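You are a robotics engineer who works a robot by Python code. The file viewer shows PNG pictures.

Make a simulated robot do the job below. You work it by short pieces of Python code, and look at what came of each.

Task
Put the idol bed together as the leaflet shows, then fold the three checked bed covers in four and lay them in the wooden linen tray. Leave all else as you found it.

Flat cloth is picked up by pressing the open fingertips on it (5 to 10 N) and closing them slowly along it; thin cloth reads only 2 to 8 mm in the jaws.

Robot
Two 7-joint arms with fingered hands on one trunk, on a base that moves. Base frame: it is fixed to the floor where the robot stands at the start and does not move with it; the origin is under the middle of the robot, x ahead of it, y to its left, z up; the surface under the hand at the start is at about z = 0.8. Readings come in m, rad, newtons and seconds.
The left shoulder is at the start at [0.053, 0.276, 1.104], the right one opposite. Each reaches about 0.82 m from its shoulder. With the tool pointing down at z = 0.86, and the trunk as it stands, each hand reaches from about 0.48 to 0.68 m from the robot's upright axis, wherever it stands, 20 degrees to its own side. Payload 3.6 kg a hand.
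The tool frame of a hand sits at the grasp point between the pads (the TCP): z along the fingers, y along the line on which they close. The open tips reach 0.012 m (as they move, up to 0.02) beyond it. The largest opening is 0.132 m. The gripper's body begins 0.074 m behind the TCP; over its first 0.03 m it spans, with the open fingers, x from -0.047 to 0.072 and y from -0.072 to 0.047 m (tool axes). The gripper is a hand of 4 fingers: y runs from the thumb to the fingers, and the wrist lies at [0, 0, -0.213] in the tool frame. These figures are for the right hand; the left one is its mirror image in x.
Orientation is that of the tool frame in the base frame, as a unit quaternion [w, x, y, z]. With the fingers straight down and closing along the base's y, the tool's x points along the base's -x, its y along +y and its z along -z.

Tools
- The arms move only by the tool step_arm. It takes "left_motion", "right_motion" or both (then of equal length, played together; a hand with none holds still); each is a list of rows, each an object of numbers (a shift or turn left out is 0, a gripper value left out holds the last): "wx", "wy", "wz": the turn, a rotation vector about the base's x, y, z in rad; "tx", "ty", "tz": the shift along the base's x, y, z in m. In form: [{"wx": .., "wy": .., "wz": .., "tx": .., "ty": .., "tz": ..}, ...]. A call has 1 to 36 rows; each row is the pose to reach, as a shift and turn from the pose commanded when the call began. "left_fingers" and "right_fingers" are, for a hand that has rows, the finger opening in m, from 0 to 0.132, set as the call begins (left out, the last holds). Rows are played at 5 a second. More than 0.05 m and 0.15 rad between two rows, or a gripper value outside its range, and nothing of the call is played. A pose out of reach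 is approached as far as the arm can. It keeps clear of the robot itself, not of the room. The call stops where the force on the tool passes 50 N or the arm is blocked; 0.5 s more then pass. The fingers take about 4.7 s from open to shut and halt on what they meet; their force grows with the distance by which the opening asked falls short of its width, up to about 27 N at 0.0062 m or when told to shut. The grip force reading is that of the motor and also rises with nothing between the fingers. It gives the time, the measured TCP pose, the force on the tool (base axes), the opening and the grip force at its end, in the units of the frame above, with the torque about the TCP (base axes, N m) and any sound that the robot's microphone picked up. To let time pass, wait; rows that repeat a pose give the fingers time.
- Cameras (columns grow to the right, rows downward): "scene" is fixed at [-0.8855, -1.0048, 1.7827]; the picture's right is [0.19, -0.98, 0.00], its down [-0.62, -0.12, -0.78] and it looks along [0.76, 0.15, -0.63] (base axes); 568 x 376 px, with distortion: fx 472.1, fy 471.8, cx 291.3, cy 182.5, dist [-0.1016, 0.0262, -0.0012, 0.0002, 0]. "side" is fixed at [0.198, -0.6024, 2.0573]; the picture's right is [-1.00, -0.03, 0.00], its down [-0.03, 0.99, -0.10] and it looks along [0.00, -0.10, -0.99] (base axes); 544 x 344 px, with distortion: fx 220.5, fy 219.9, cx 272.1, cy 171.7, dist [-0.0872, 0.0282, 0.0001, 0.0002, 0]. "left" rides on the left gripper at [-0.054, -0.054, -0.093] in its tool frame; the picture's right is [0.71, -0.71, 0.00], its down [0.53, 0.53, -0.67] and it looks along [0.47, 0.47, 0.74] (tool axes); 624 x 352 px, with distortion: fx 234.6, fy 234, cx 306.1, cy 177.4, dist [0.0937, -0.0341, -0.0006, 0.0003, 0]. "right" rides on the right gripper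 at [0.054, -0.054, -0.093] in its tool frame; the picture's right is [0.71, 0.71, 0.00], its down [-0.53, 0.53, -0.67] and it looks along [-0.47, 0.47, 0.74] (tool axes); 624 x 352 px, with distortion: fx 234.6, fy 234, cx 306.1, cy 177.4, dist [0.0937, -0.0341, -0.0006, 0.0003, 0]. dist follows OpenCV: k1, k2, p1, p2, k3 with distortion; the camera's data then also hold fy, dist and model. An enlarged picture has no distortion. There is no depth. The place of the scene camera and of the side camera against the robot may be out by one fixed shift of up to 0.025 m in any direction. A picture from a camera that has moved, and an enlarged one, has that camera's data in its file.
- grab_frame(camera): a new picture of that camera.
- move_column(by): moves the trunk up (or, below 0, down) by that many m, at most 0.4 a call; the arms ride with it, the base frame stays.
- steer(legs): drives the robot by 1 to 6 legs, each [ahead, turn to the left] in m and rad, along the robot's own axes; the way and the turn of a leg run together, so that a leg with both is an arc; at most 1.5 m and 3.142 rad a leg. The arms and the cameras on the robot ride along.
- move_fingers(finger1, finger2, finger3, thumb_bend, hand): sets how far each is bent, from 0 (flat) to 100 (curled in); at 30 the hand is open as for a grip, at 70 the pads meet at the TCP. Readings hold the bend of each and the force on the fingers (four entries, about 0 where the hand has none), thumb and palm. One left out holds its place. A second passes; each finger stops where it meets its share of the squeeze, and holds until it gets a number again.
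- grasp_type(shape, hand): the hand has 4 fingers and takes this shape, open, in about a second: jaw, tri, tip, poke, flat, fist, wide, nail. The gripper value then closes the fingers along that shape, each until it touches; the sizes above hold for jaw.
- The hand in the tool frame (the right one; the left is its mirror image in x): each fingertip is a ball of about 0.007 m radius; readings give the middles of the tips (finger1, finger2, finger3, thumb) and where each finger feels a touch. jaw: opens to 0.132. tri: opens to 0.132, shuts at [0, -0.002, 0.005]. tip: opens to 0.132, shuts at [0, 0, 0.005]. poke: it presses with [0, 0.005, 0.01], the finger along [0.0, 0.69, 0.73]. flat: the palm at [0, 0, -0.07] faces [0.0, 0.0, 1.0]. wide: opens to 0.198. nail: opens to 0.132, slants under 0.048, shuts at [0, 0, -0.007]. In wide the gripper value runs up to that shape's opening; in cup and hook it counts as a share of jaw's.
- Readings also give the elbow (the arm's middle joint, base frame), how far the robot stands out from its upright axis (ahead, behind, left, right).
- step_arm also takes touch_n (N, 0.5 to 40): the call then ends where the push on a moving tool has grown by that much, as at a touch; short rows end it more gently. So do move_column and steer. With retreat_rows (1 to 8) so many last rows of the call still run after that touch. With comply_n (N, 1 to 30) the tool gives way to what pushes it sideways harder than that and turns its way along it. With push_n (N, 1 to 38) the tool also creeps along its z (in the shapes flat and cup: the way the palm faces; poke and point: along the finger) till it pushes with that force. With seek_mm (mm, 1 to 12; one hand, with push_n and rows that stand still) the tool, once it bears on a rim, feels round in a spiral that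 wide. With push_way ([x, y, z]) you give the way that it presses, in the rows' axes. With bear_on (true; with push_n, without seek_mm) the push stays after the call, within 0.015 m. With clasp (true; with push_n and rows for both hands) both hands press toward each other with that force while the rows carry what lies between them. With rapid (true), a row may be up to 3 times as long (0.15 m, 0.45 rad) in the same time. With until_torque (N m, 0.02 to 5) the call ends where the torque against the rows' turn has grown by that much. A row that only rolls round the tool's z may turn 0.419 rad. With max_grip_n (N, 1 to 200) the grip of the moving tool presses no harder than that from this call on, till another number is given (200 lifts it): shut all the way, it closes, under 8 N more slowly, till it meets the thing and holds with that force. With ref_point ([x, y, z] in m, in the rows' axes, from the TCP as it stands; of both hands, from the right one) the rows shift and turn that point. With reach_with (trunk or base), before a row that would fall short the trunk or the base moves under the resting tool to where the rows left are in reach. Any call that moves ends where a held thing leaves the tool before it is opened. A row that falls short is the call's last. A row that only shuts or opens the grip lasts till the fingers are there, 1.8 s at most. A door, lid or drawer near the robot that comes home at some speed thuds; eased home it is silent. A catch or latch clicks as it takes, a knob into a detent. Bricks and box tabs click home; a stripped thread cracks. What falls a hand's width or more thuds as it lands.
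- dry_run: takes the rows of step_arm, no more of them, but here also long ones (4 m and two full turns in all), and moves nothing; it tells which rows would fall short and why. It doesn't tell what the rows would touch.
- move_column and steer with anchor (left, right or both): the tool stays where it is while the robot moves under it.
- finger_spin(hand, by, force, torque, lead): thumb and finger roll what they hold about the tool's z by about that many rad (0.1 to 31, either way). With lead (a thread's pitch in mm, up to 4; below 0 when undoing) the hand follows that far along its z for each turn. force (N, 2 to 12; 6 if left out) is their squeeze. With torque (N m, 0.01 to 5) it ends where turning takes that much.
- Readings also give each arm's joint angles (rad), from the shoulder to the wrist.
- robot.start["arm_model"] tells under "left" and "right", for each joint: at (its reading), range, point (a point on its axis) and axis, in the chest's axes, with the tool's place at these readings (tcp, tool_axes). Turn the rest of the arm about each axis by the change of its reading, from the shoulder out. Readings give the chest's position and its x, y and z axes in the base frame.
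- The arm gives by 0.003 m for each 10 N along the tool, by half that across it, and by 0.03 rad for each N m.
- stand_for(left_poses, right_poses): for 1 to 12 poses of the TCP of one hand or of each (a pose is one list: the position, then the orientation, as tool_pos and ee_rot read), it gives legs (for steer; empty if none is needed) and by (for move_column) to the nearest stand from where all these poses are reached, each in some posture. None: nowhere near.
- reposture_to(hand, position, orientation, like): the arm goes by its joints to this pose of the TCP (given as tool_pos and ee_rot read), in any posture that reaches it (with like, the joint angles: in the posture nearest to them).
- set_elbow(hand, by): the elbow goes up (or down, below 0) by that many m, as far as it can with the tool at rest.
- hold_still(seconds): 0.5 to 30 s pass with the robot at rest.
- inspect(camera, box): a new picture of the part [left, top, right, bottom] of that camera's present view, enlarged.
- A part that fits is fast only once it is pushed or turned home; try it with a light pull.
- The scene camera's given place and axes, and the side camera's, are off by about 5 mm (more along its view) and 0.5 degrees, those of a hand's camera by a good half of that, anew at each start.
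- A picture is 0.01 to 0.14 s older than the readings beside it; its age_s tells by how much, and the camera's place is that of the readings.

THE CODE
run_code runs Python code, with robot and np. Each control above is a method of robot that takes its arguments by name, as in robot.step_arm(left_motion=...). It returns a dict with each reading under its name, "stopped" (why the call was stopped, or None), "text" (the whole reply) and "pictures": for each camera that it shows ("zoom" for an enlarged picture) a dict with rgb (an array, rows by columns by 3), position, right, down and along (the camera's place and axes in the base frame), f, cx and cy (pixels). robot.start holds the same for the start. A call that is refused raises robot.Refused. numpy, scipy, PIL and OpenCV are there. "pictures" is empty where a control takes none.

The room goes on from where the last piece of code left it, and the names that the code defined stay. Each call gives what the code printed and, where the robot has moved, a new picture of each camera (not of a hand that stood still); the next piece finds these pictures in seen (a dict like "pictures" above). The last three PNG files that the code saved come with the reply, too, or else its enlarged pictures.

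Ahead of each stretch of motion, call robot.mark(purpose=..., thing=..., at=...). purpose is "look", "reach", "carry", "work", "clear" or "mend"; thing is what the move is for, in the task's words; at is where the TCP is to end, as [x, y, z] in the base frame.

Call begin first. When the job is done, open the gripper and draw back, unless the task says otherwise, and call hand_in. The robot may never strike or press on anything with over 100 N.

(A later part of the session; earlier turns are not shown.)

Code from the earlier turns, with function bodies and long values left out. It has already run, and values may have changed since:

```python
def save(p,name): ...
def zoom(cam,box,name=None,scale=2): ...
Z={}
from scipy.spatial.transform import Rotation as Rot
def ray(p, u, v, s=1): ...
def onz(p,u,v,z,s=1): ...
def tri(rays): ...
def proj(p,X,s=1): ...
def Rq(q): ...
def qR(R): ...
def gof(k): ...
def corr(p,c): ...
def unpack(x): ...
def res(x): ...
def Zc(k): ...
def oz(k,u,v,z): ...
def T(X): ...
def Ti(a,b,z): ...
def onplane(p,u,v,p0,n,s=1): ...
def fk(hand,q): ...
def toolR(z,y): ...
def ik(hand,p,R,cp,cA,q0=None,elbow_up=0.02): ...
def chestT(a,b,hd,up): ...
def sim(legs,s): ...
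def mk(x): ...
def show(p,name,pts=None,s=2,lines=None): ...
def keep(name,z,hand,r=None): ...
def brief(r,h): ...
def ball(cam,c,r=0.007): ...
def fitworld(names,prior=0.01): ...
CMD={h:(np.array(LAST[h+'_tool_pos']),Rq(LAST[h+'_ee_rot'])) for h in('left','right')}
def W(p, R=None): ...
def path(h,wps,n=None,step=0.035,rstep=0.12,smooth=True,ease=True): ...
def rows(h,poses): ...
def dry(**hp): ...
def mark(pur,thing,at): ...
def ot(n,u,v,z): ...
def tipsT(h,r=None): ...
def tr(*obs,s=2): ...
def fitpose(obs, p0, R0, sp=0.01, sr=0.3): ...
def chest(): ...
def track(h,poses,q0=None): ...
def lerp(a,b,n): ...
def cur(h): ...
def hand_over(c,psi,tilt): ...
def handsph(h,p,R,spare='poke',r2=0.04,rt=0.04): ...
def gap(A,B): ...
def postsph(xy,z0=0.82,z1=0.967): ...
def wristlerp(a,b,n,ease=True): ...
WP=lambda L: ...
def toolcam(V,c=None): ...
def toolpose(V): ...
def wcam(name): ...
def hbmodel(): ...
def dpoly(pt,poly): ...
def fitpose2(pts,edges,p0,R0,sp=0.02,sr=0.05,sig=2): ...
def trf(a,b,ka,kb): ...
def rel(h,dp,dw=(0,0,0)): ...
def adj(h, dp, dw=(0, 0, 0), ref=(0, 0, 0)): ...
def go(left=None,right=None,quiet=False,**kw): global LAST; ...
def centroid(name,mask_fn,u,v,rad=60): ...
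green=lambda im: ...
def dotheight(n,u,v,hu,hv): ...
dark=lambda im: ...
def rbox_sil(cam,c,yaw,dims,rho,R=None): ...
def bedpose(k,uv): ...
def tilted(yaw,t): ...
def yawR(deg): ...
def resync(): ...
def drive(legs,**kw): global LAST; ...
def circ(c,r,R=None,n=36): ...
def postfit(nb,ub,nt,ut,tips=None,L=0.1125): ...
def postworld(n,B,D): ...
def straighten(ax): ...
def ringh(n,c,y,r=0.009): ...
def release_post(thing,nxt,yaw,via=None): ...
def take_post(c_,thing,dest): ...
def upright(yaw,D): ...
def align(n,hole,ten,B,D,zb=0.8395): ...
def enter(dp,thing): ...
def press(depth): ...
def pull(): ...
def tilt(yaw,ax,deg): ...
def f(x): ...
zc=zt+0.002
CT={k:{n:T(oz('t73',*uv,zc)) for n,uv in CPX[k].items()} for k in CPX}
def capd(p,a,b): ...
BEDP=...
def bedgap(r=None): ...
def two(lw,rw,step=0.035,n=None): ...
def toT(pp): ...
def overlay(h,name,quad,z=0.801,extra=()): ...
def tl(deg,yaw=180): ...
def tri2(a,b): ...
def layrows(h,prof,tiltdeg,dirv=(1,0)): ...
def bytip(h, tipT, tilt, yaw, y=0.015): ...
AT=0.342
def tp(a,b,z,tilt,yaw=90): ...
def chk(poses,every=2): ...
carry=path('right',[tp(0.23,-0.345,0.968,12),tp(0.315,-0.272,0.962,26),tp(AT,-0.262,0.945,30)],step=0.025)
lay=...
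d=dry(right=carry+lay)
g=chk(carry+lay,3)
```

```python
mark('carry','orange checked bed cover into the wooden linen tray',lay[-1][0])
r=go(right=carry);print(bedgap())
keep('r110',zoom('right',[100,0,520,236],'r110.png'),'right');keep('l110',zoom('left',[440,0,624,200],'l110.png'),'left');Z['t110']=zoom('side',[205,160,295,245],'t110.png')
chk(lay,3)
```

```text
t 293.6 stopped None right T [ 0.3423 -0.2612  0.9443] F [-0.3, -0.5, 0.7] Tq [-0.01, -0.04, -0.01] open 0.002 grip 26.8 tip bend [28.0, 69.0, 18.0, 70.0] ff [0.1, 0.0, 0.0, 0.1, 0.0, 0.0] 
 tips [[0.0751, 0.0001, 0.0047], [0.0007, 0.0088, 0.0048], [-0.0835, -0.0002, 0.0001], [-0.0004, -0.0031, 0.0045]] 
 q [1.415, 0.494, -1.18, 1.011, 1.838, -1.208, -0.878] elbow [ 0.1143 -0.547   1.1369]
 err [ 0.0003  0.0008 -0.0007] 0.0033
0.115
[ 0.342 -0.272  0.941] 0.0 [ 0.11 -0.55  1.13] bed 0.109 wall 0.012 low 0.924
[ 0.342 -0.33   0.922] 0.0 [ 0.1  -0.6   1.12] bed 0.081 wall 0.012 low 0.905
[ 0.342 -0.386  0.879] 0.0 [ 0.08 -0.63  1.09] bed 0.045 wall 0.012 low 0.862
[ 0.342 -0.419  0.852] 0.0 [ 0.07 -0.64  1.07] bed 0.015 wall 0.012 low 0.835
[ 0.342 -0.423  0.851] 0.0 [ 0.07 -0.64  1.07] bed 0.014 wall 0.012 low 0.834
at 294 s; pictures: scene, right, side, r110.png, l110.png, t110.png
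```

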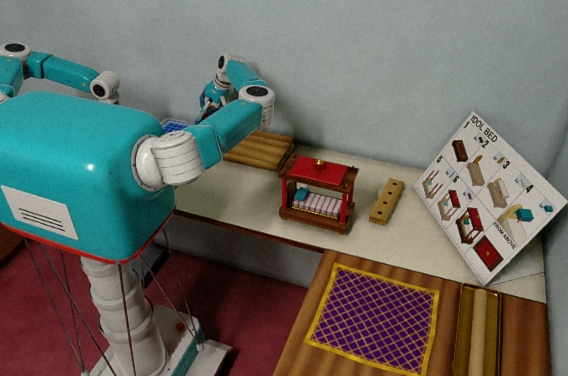

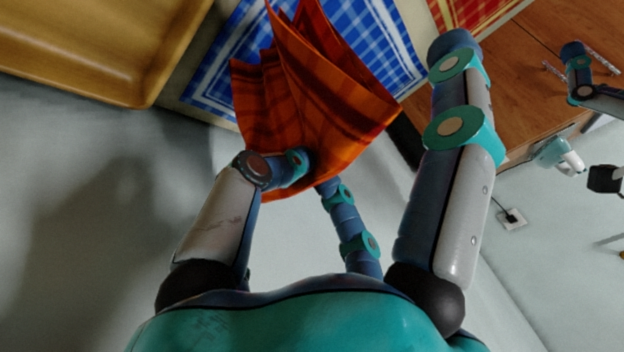

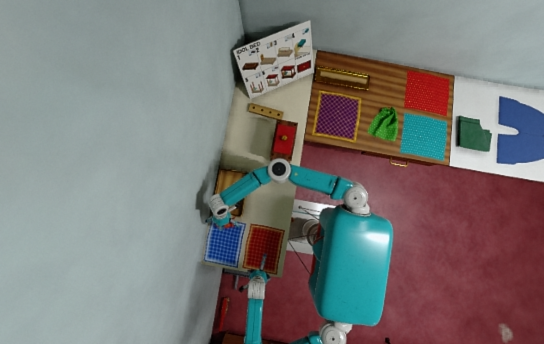

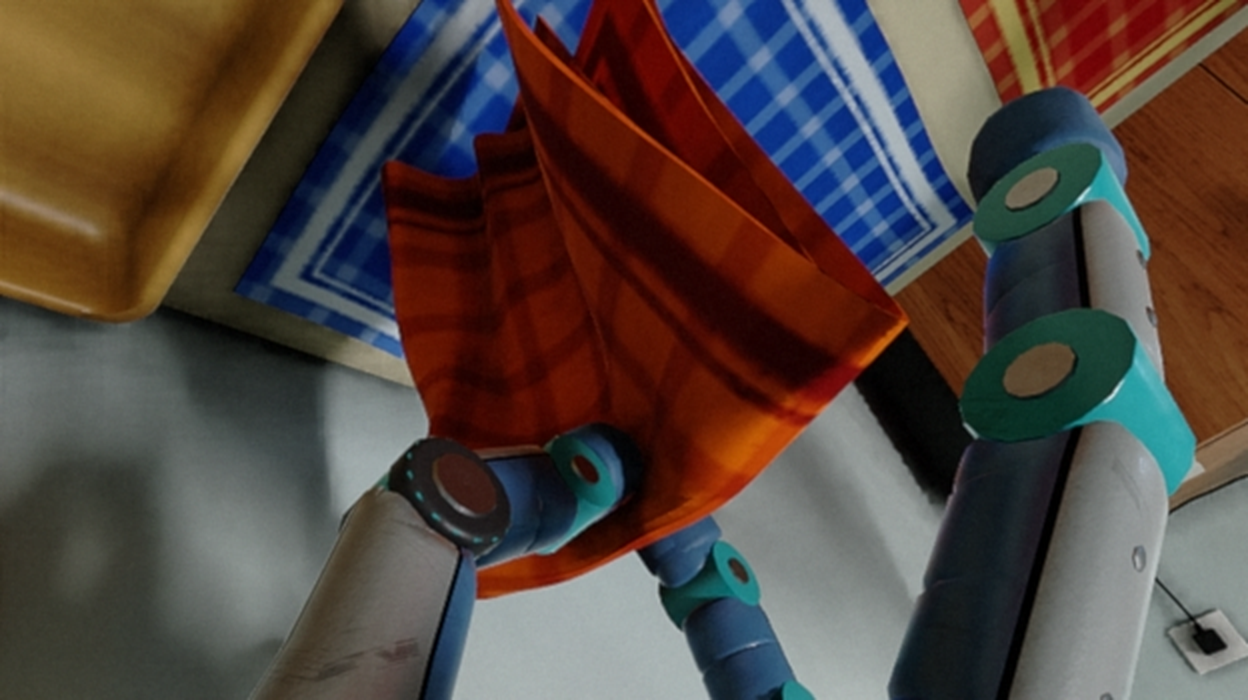

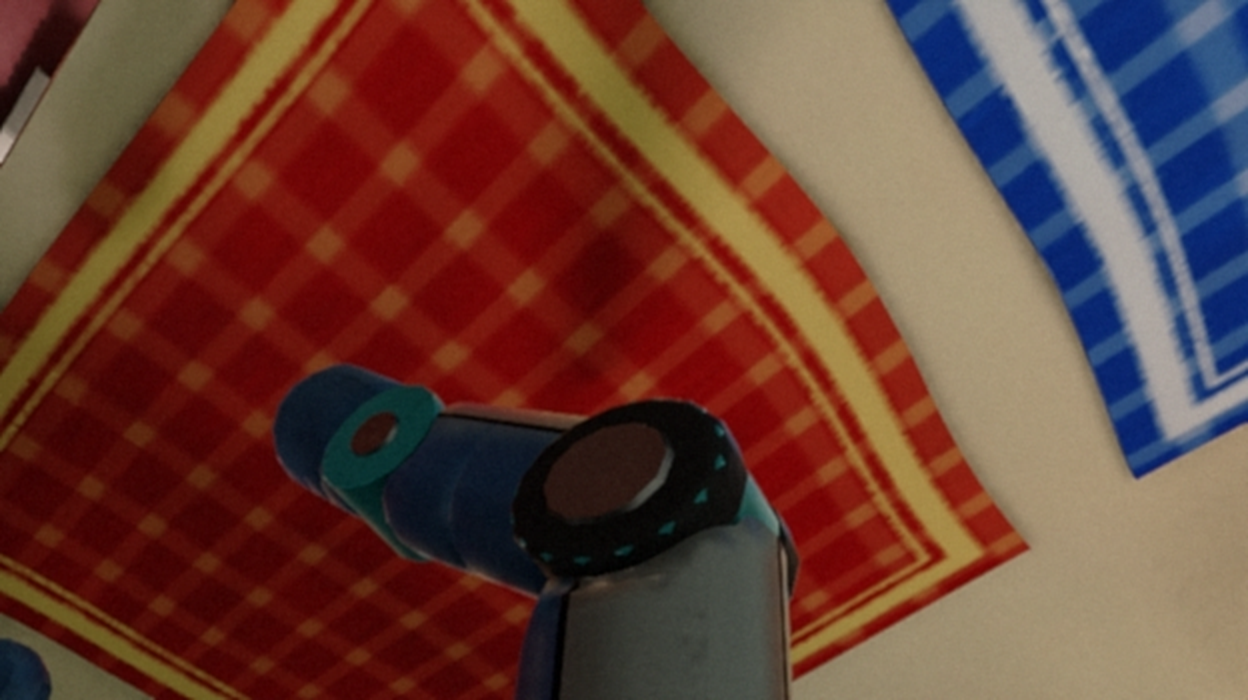

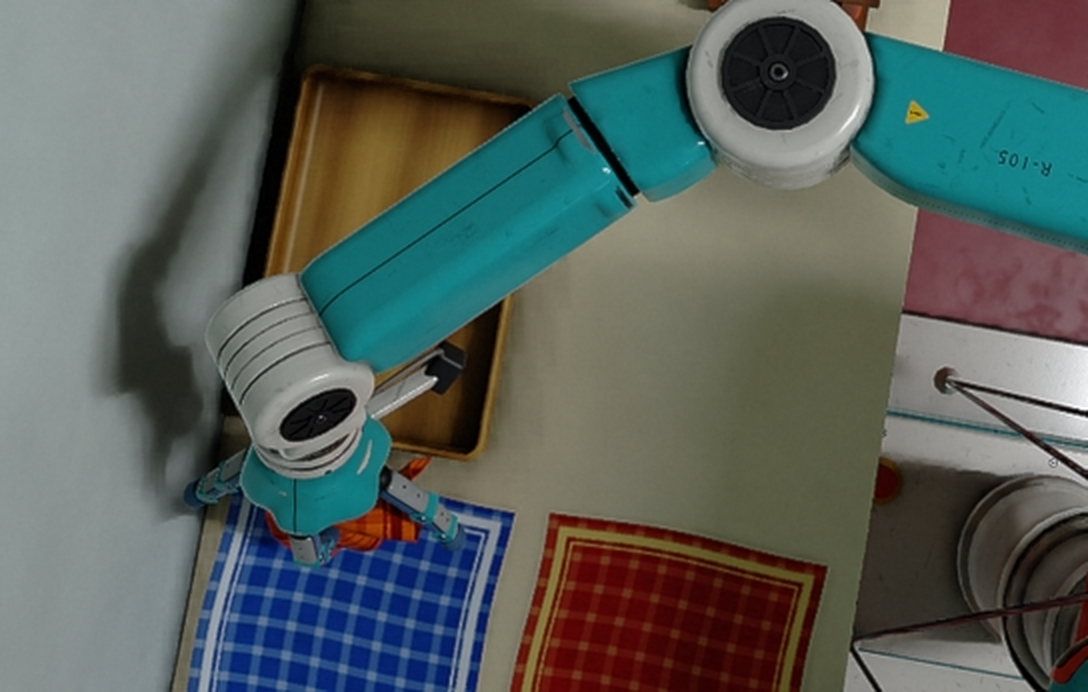

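```python
LAST=robot.set_elbow(hand='right',by=0.07);print(T(LAST['right_elbow']),LAST['stopped'])
g=chk(lay,5)
if g>0.03:
    r=go(right=lay[:7]);print(bedgap())
    keep('r111',zoom('right',[100,0,520,236],'r111.png'),'right');Z['s111']=zoom('scene',[200,105,300,175],'s111.png');Z['t111']=zoom('side',[205,160,295,245],'t111.png')
```

```text
[ 0.1162 -0.5322  1.207 ] None
[ 0.342 -0.272  0.941] 0.0 [ 0.12 -0.54  1.2 ] bed 0.179 wall 0.012 low 0.924
[ 0.342 -0.369  0.894] 0.0 [ 0.1  -0.61  1.17] bed 0.105 wall 0.012 low 0.877
[ 0.342 -0.423  0.851] 0.0 [ 0.09 -0.63  1.13] bed 0.048 wall 0.012 low 0.834
t 297.9 stopped None right T [ 0.3425 -0.3857  0.8787] F [0.3, -0.4, 0.7] Tq [-0.03, 0.02, 0.04] open 0.002 grip 27.2 tip bend [28.0, 69.0, 18.0, 70.0] ff [0.1, 0.0, 0.1, 0.0, 0.0, 0.0] 
 tips [[0.0751, 0.0001, 0.0047], [-0.0002, 0.0102, 0.005], [-0.0835, -0.0002, 0.0001], [-0.0004, -0.0031, 0.0045]] 
 q [1.438, 0.752, -1.667, 1.056, 2.431, -0.956, -1.351] elbow [ 0.0955 -0.621   1.1571]
 err [ 0.0005  0.0003 -0.0003] 0.0042
0.086
at 298 s; pictures: scene, right, side, r111.png, s111.png, t111.png
```

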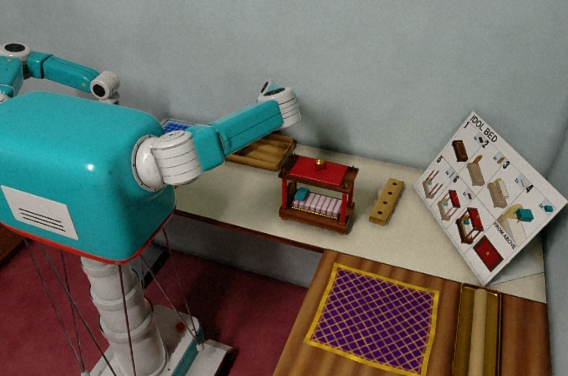

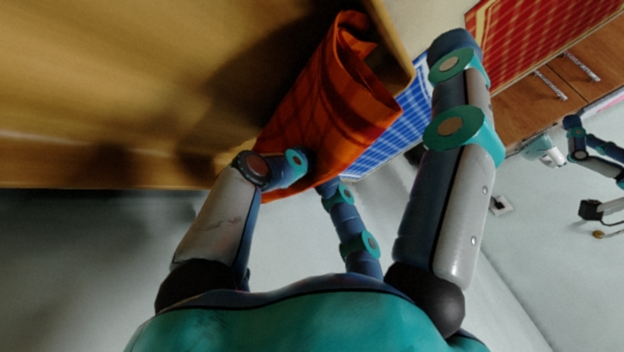

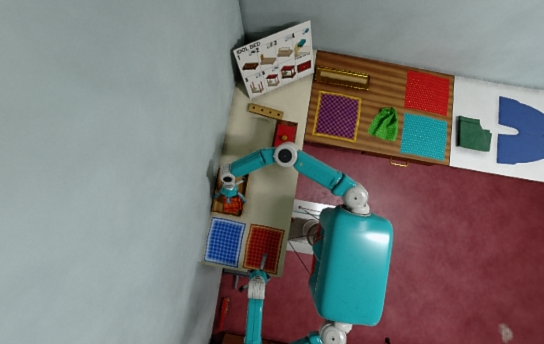

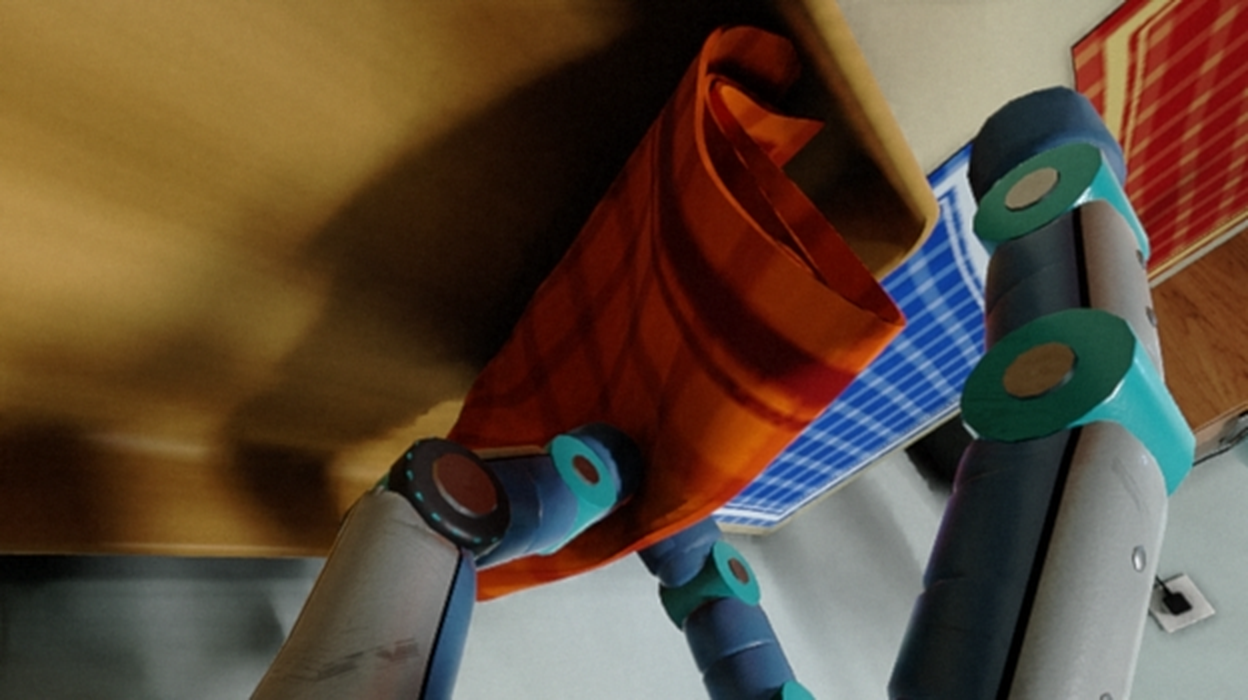

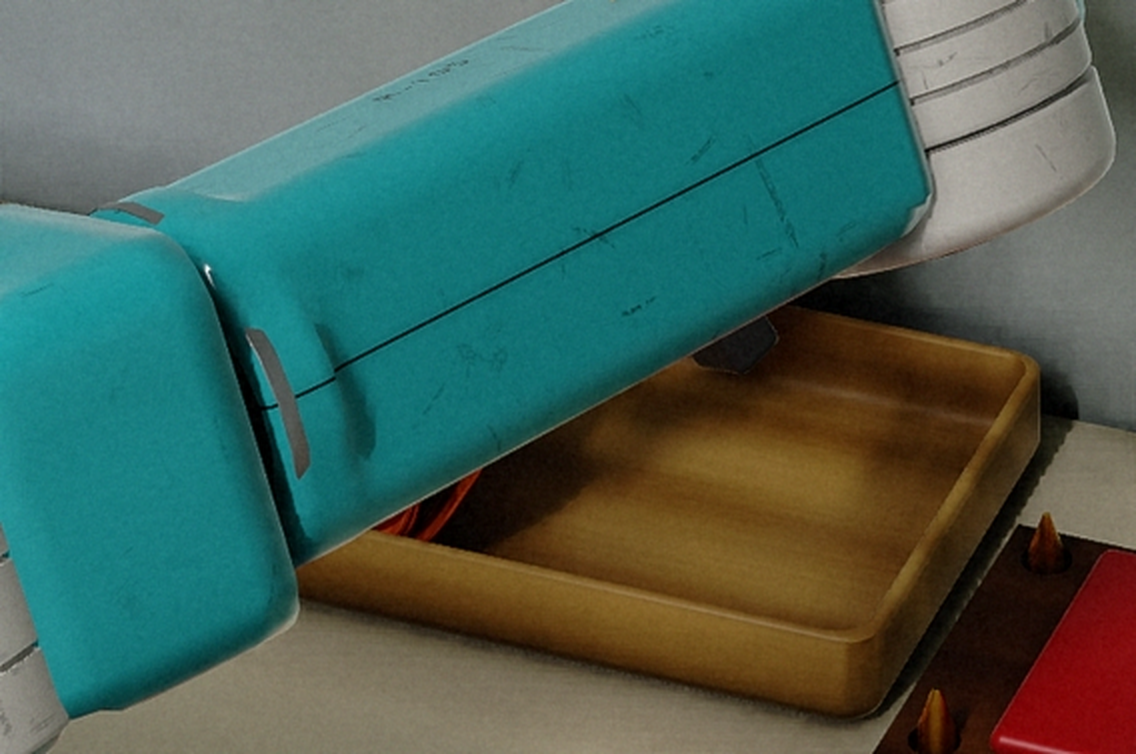

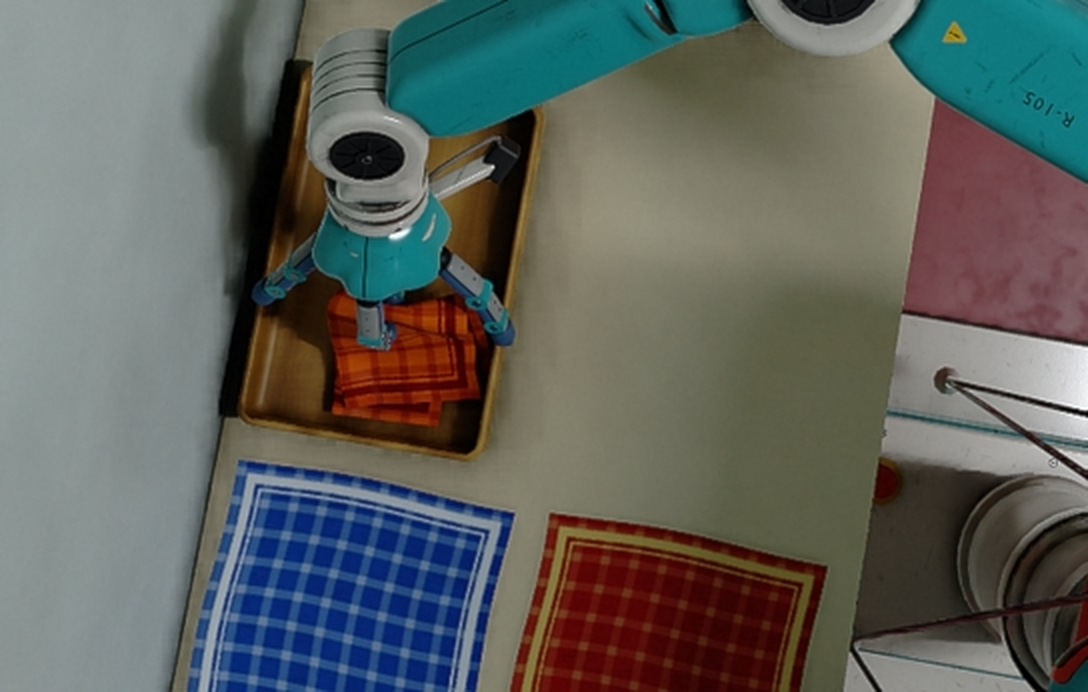

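```python
r=go(right=[tp(0.343,b,z,t) for b,z,t in((-0.399,0.867,36),(-0.41,0.858,37),(-0.419,0.852,38),(-0.425,0.85,39))]);print(bedgap(),tipsT('right'))
keep('r112',zoom('right',[100,0,520,236],'r112.png'),'right');Z['t112']=zoom('side',[205,165,265,220],'t112.png')
```

```text
t 299.3 stopped None right T [ 0.3433 -0.4245  0.8494] F [-0.1, -0.5, 0.7] Tq [-0.03, -0.02, 0.0] open 0.002 grip 26.5 tip bend [28.0, 69.0, 18.0, 70.0] ff [0.0, 0.1, 0.0, 0.1, 0.1, 0.0] 
 tips [[0.0751, 0.0001, 0.0047], [-0.0002, 0.0102, 0.005], [-0.0835, -0.0002, 0.0001], [-0.0004, -0.0031, 0.0045]] 
 q [1.286, 0.766, -1.529, 0.939, 2.426, -1.033, -1.51] elbow [ 0.0835 -0.6369  1.1191]
 err [ 0.0003  0.0005 -0.0006] 0.0013
0.04 [[ 0.2682 -0.4216  0.8458]
 [ 0.3435 -0.4134  0.8519]
 [ 0.4268 -0.4245  0.8492]
 [ 0.3437 -0.4241  0.844 ]]
at 299 s; pictures: scene, right, side, r112.png, t112.png
```

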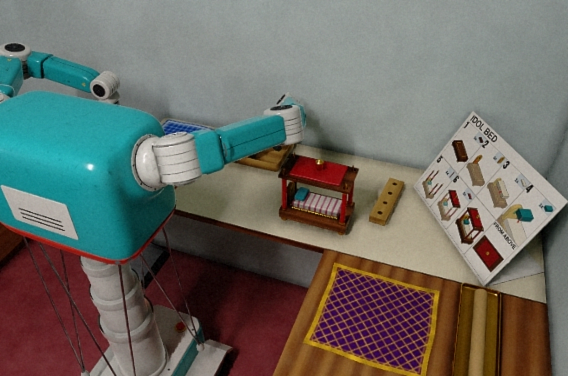

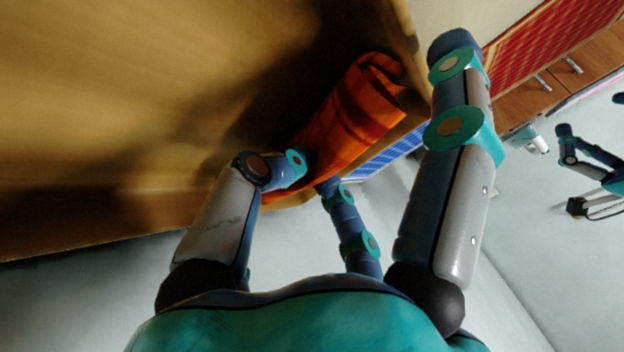

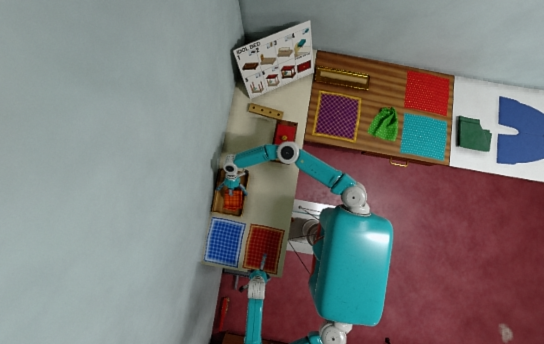

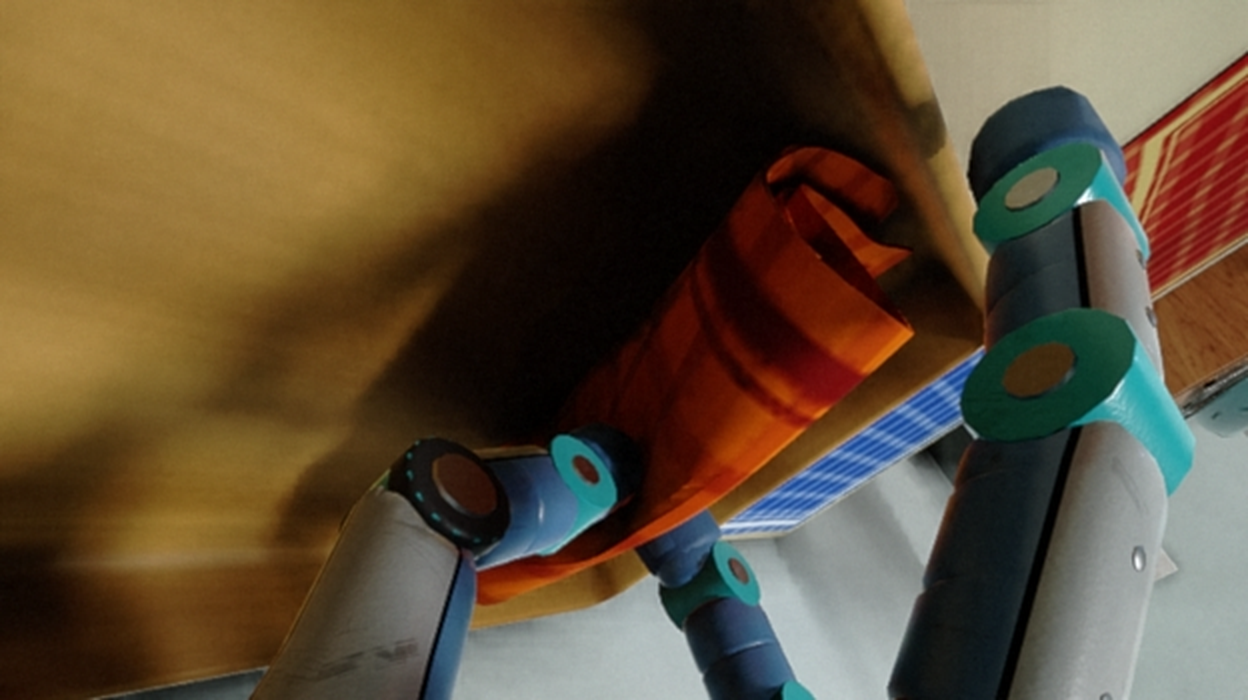

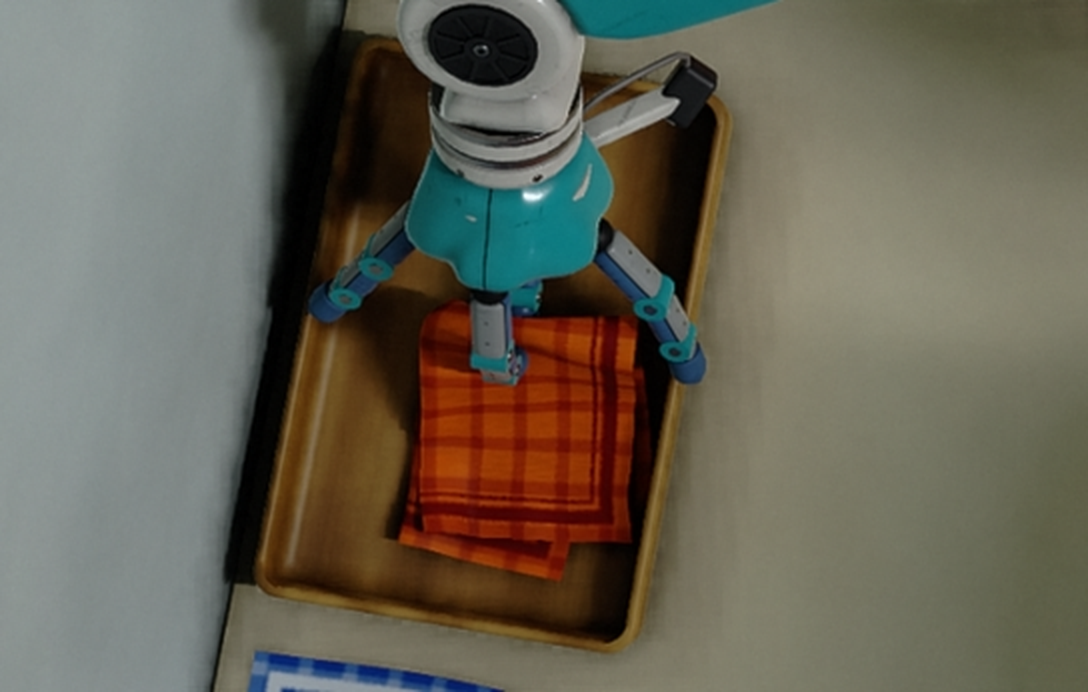

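```python
mark('clear','orange checked bed cover',Ti(0.3,-0.46,0.93))
r=go(right=[tp(0.343,-0.426,0.851,39),tp(0.343,-0.429,0.853,39)],right_fingers=0.022,quiet=True);print(r['stopped'],r['right_force'],r['right_opening'])
zoom('side',[205,165,265,220],'t113a.png')
r=go(right=[tp(0.342,-0.441,0.853,35),tp(0.341,-0.456,0.855,29),tp(0.339,-0.468,0.864,22),tp(0.33,-0.472,0.885,14),tp(0.305,-0.465,0.905,7)]);print(bedgap())
keep('r113',zoom('right',[100,0,520,236],'r113.png'),'right');Z['t113']=zoom('side',[205,165,265,220],'t113.png')
```

```text
None [-0.3, -0.4, 0.7] 0.0225
t 301.8 stopped None right T [ 0.3051 -0.4648  0.9045] F [0.1, 0.3, 0.5] Tq [-0.06, -0.01, 0.0] open 0.0211 grip 0.1 tip bend [9.0, 63.0, 9.0, 63.0] ff [0.0, 0.0, 0.0, 0.0, 0.0, 0.0] 
 tips [[0.0922, -0.0003, -0.0065], [0.0, 0.0173, 0.0057], [-0.0925, 0.0, -0.0064], [-0.0005, -0.0177, 0.0063]] 
 q [1.682, 0.88, -1.881, 1.374, 2.037, -1.052, -0.93] elbow [ 0.0824 -0.6361  1.2331]
 err [ 0.0001  0.0002 -0.0005] 0.0059
0.144
at 302 s; pictures: scene, right, side, t113a.png, r113.png, t113.png
```

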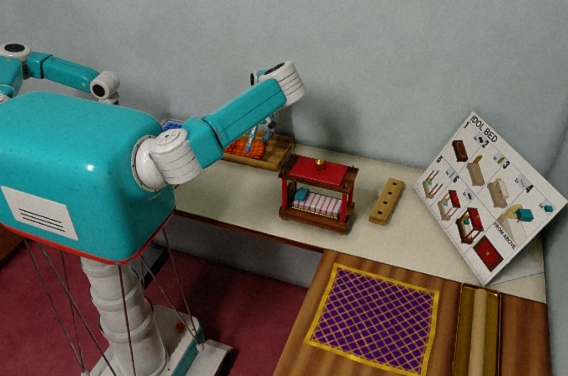

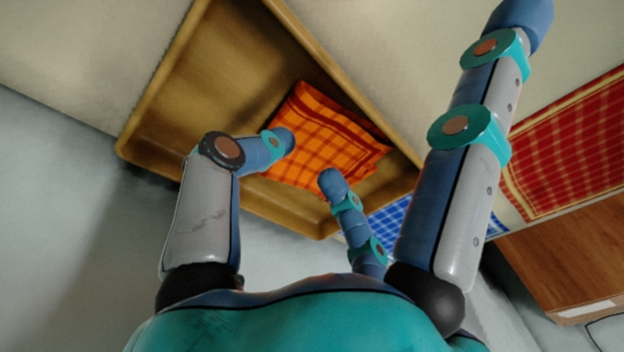

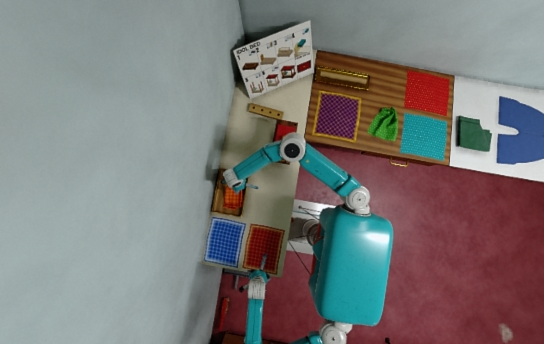

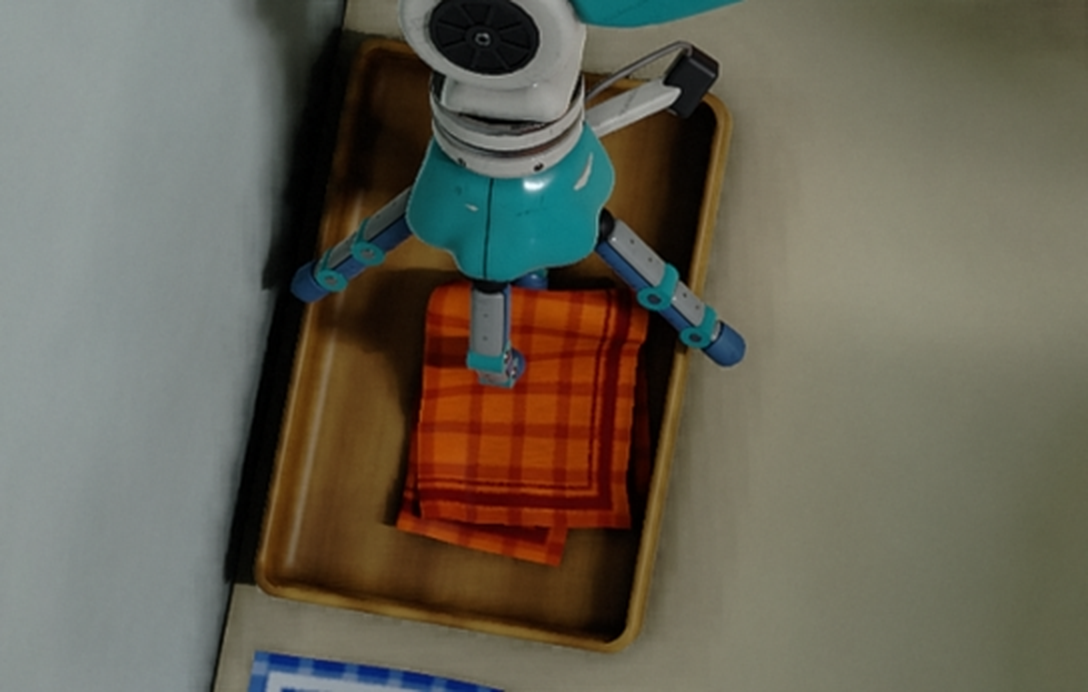

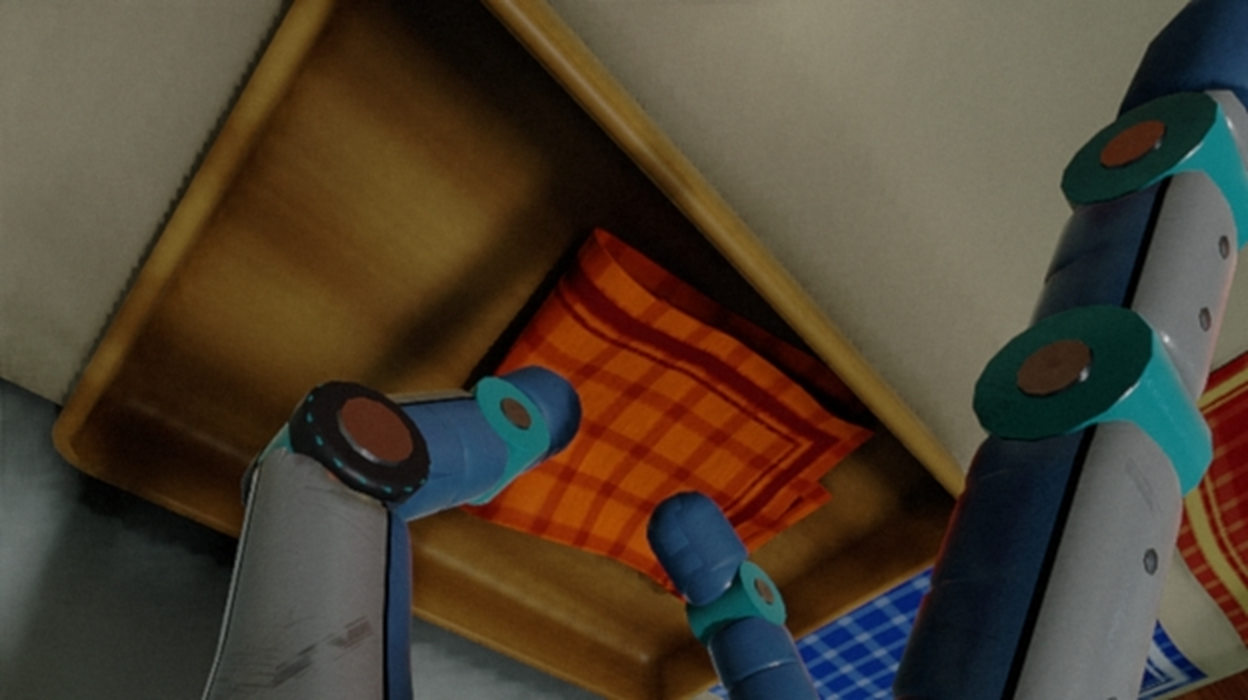

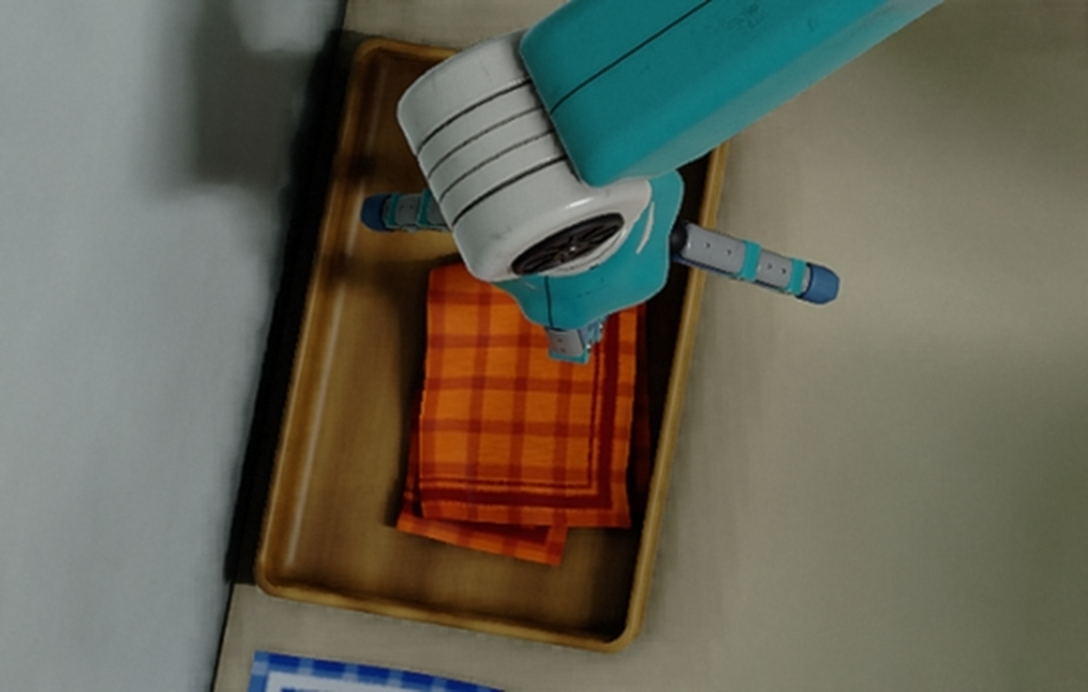

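```python
resync()
Y172=yawR(172)
mark('reach','red checked bed cover',Ti(0.122,-0.2325,0.813))
mv=two([W([0.123,-0.051,0.86],Y172)],[W([0.22,-0.37,0.905],yawR(130)),W([0.135,-0.25,0.88],Y172),W([0.122,-0.2325,0.856],Y172)])
print(len(mv['left']),min(gap(handsph('left',*toT(a),'tip',0.04,0.04),handsph('right',*toT(b),'tip',0.04,0.04)) for a,b in zip(mv['left'],mv['right'])))
d=dry(**mv)
if 'every row is in reach' in d['text']:
    r=go(**mv,right_fingers=0.05);print(bedgap())
    Z['t114']=zoom('side',[205,165,265,220],'t114.png');Z['s114']=zoom('scene',[215,115,305,175],'s114.png');Z['t115']=zoom('side',[225,215,305,285],'t115.png')
```

```text
15 0.006463831211515187
every row is in reach
left fingertips at the last pose, as now bent (base frame): [[0.283, -0.121, 0.868], [0.226, -0.203, 0.855], [0.23, -0.305, 0.87], [0.287, -0.221, 0.855]]
right fingertips at the last pose, as now bent (base frame): [[0.205, -0.48, 0.863], [0.213, -0.387, 0.85], [0.256, -0.303, 0.862], [0.248, -0.397, 0.85]]
t 305.3 stopped None left T [ 0.1231 -0.0515  0.8606] F [0.0, -0.2, 0.0] Tq [0.03, 0.0, 0.0] open 0.0499 grip 0.1 tip bend [6.0, 55.0, 5.0, 55.0] ff [0.0, 0.0, 0.1, 0.0, 0.0, 0.1] 
 tips [[-0.0953, 0.0003, -0.0079], [-0.0001, 0.0316, 0.0054], [0.0977, 0.0004, -0.0101], [0.0006, -0.0326, 0.0049]] 
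 q [1.333, 0.934, -1.487, 2.128, -1.765, 1.318, 1.354] elbow [0.0728 0.2239 1.1519]
 err [ 0.0001 -0.0005  0.0006] 0.0029
t 305.3 stopped None right T [ 0.1217 -0.232   0.8559] F [-0.1, 0.0, 0.2] Tq [-0.01, -0.03, 0.01] open 0.0484 grip 0.0 tip bend [8.0, 55.0, 9.0, 55.0] ff [0.1, 0.1, 0.0, 0.0, 0.0, 0.0] 
 tips [[0.0922, -0.0003, -0.0065], [0.0001, 0.0317, 0.0058], [-0.0925, 0.0, -0.0064], [0.0006, -0.0317, 0.0062]] 
 q [1.778, 0.367, -1.822, 1.756, 1.689, -1.011, -1.344] elbow [ 0.1156 -0.4779  1.2218]
 err [-0.0003  0.0005 -0.0001] 0.0104
0.223
at 305 s; pictures: scene, right, left, side, t114.png, s114.png, t115.png
```

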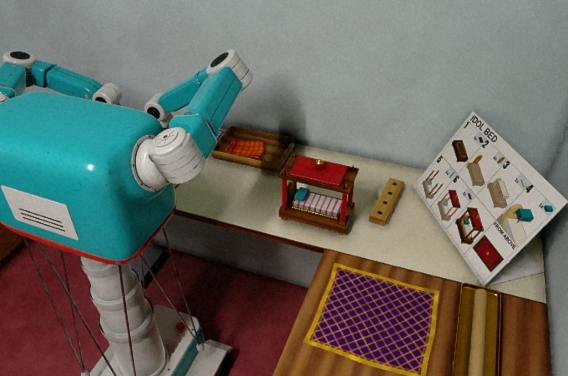

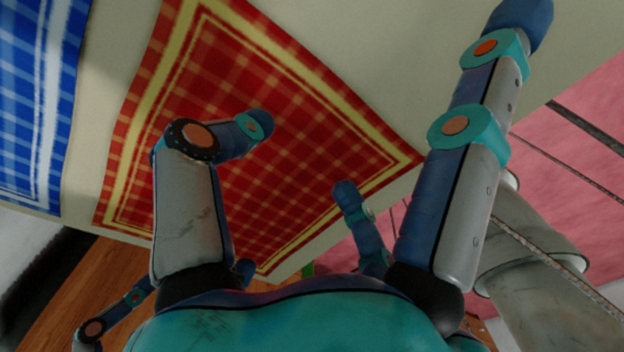

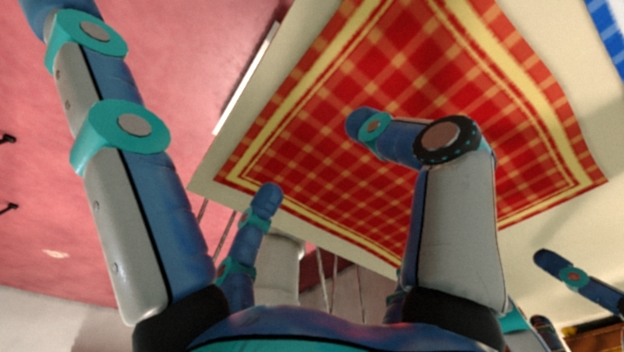

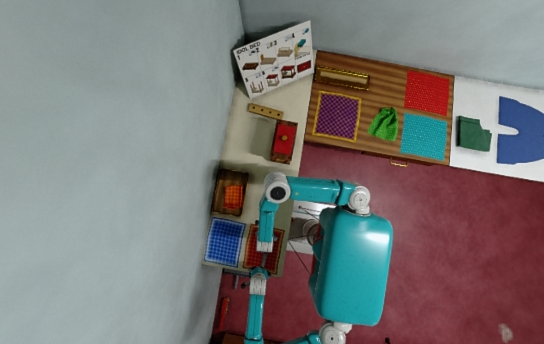

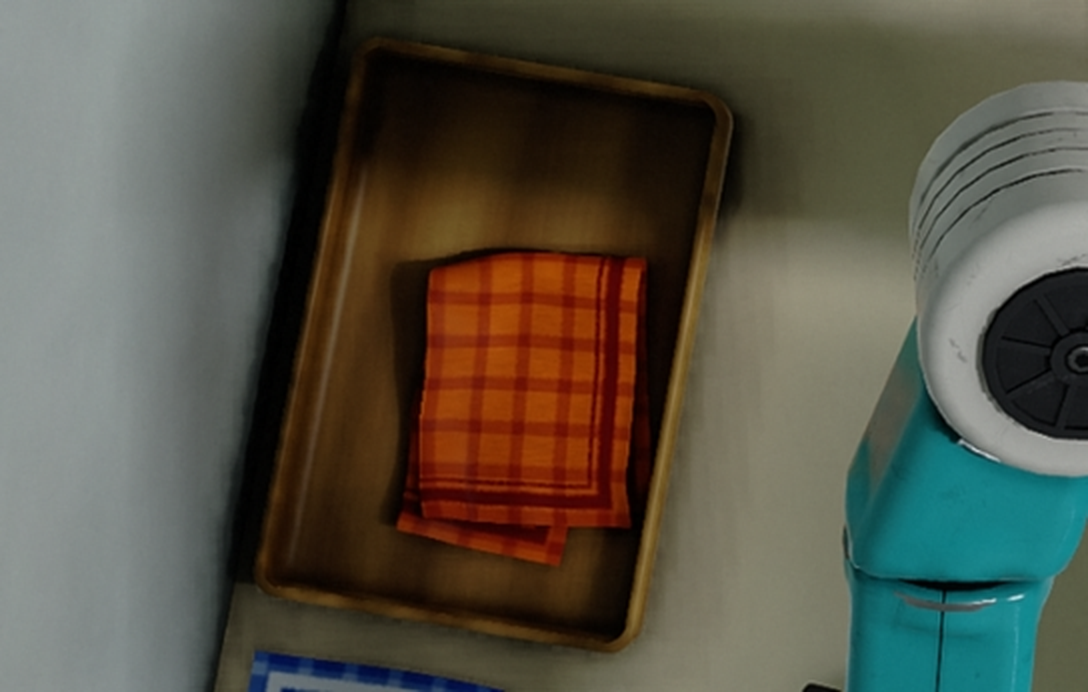

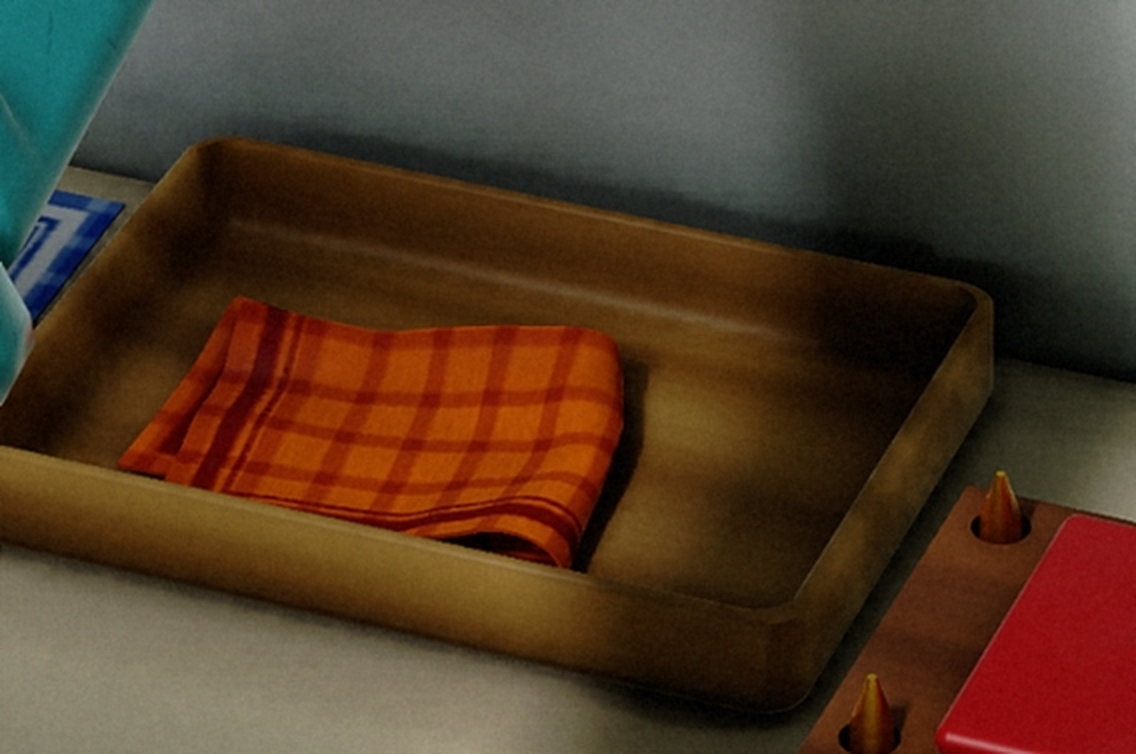

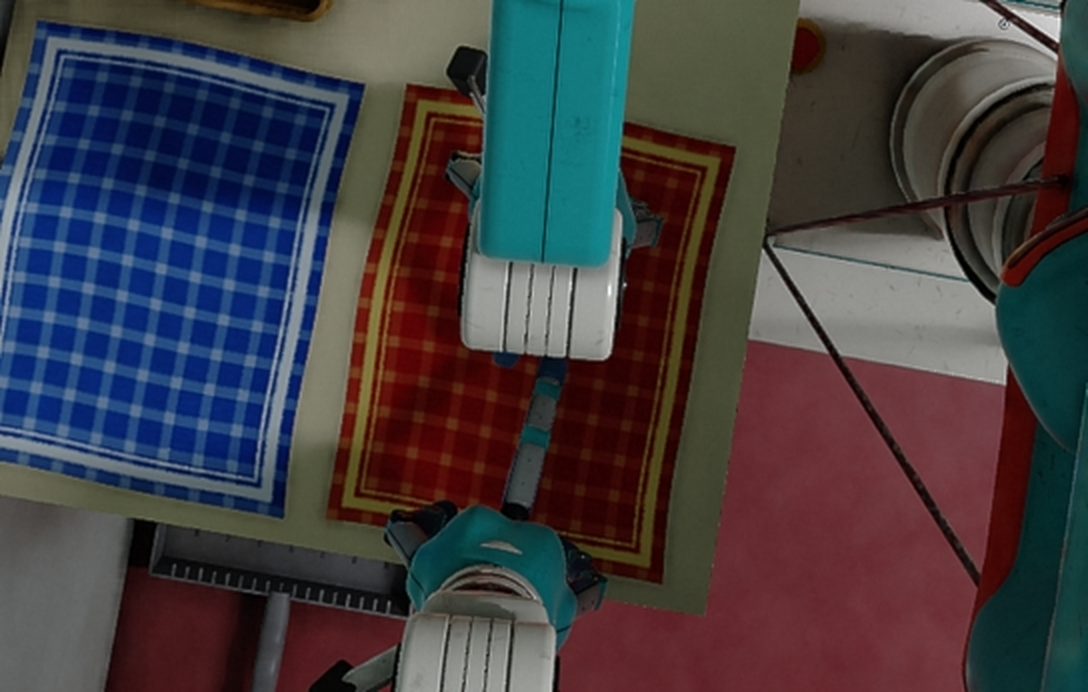

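```python
quad=[CT['red'][k] for k in('NL','FL','FR','NR')]
overlay('left','l116',quad,z=0.803);overlay('right','r116',quad,z=0.8)
for n,uv in dict(FR=(407,85),NR=(736,147),NL=(663,584),FL=(327,518)).items(): print(n,T(oz('t115',*uv,zc)))
```

```text
FR [ 0.2198 -0.2653  0.7967]
NR [ 0.0238 -0.2616  0.7967]
NL [ 0.0265 -0.0132  0.7967]
FL [ 0.2227 -0.0175  0.7967]
at 305 s; pictures: l116.png, r116.png
```

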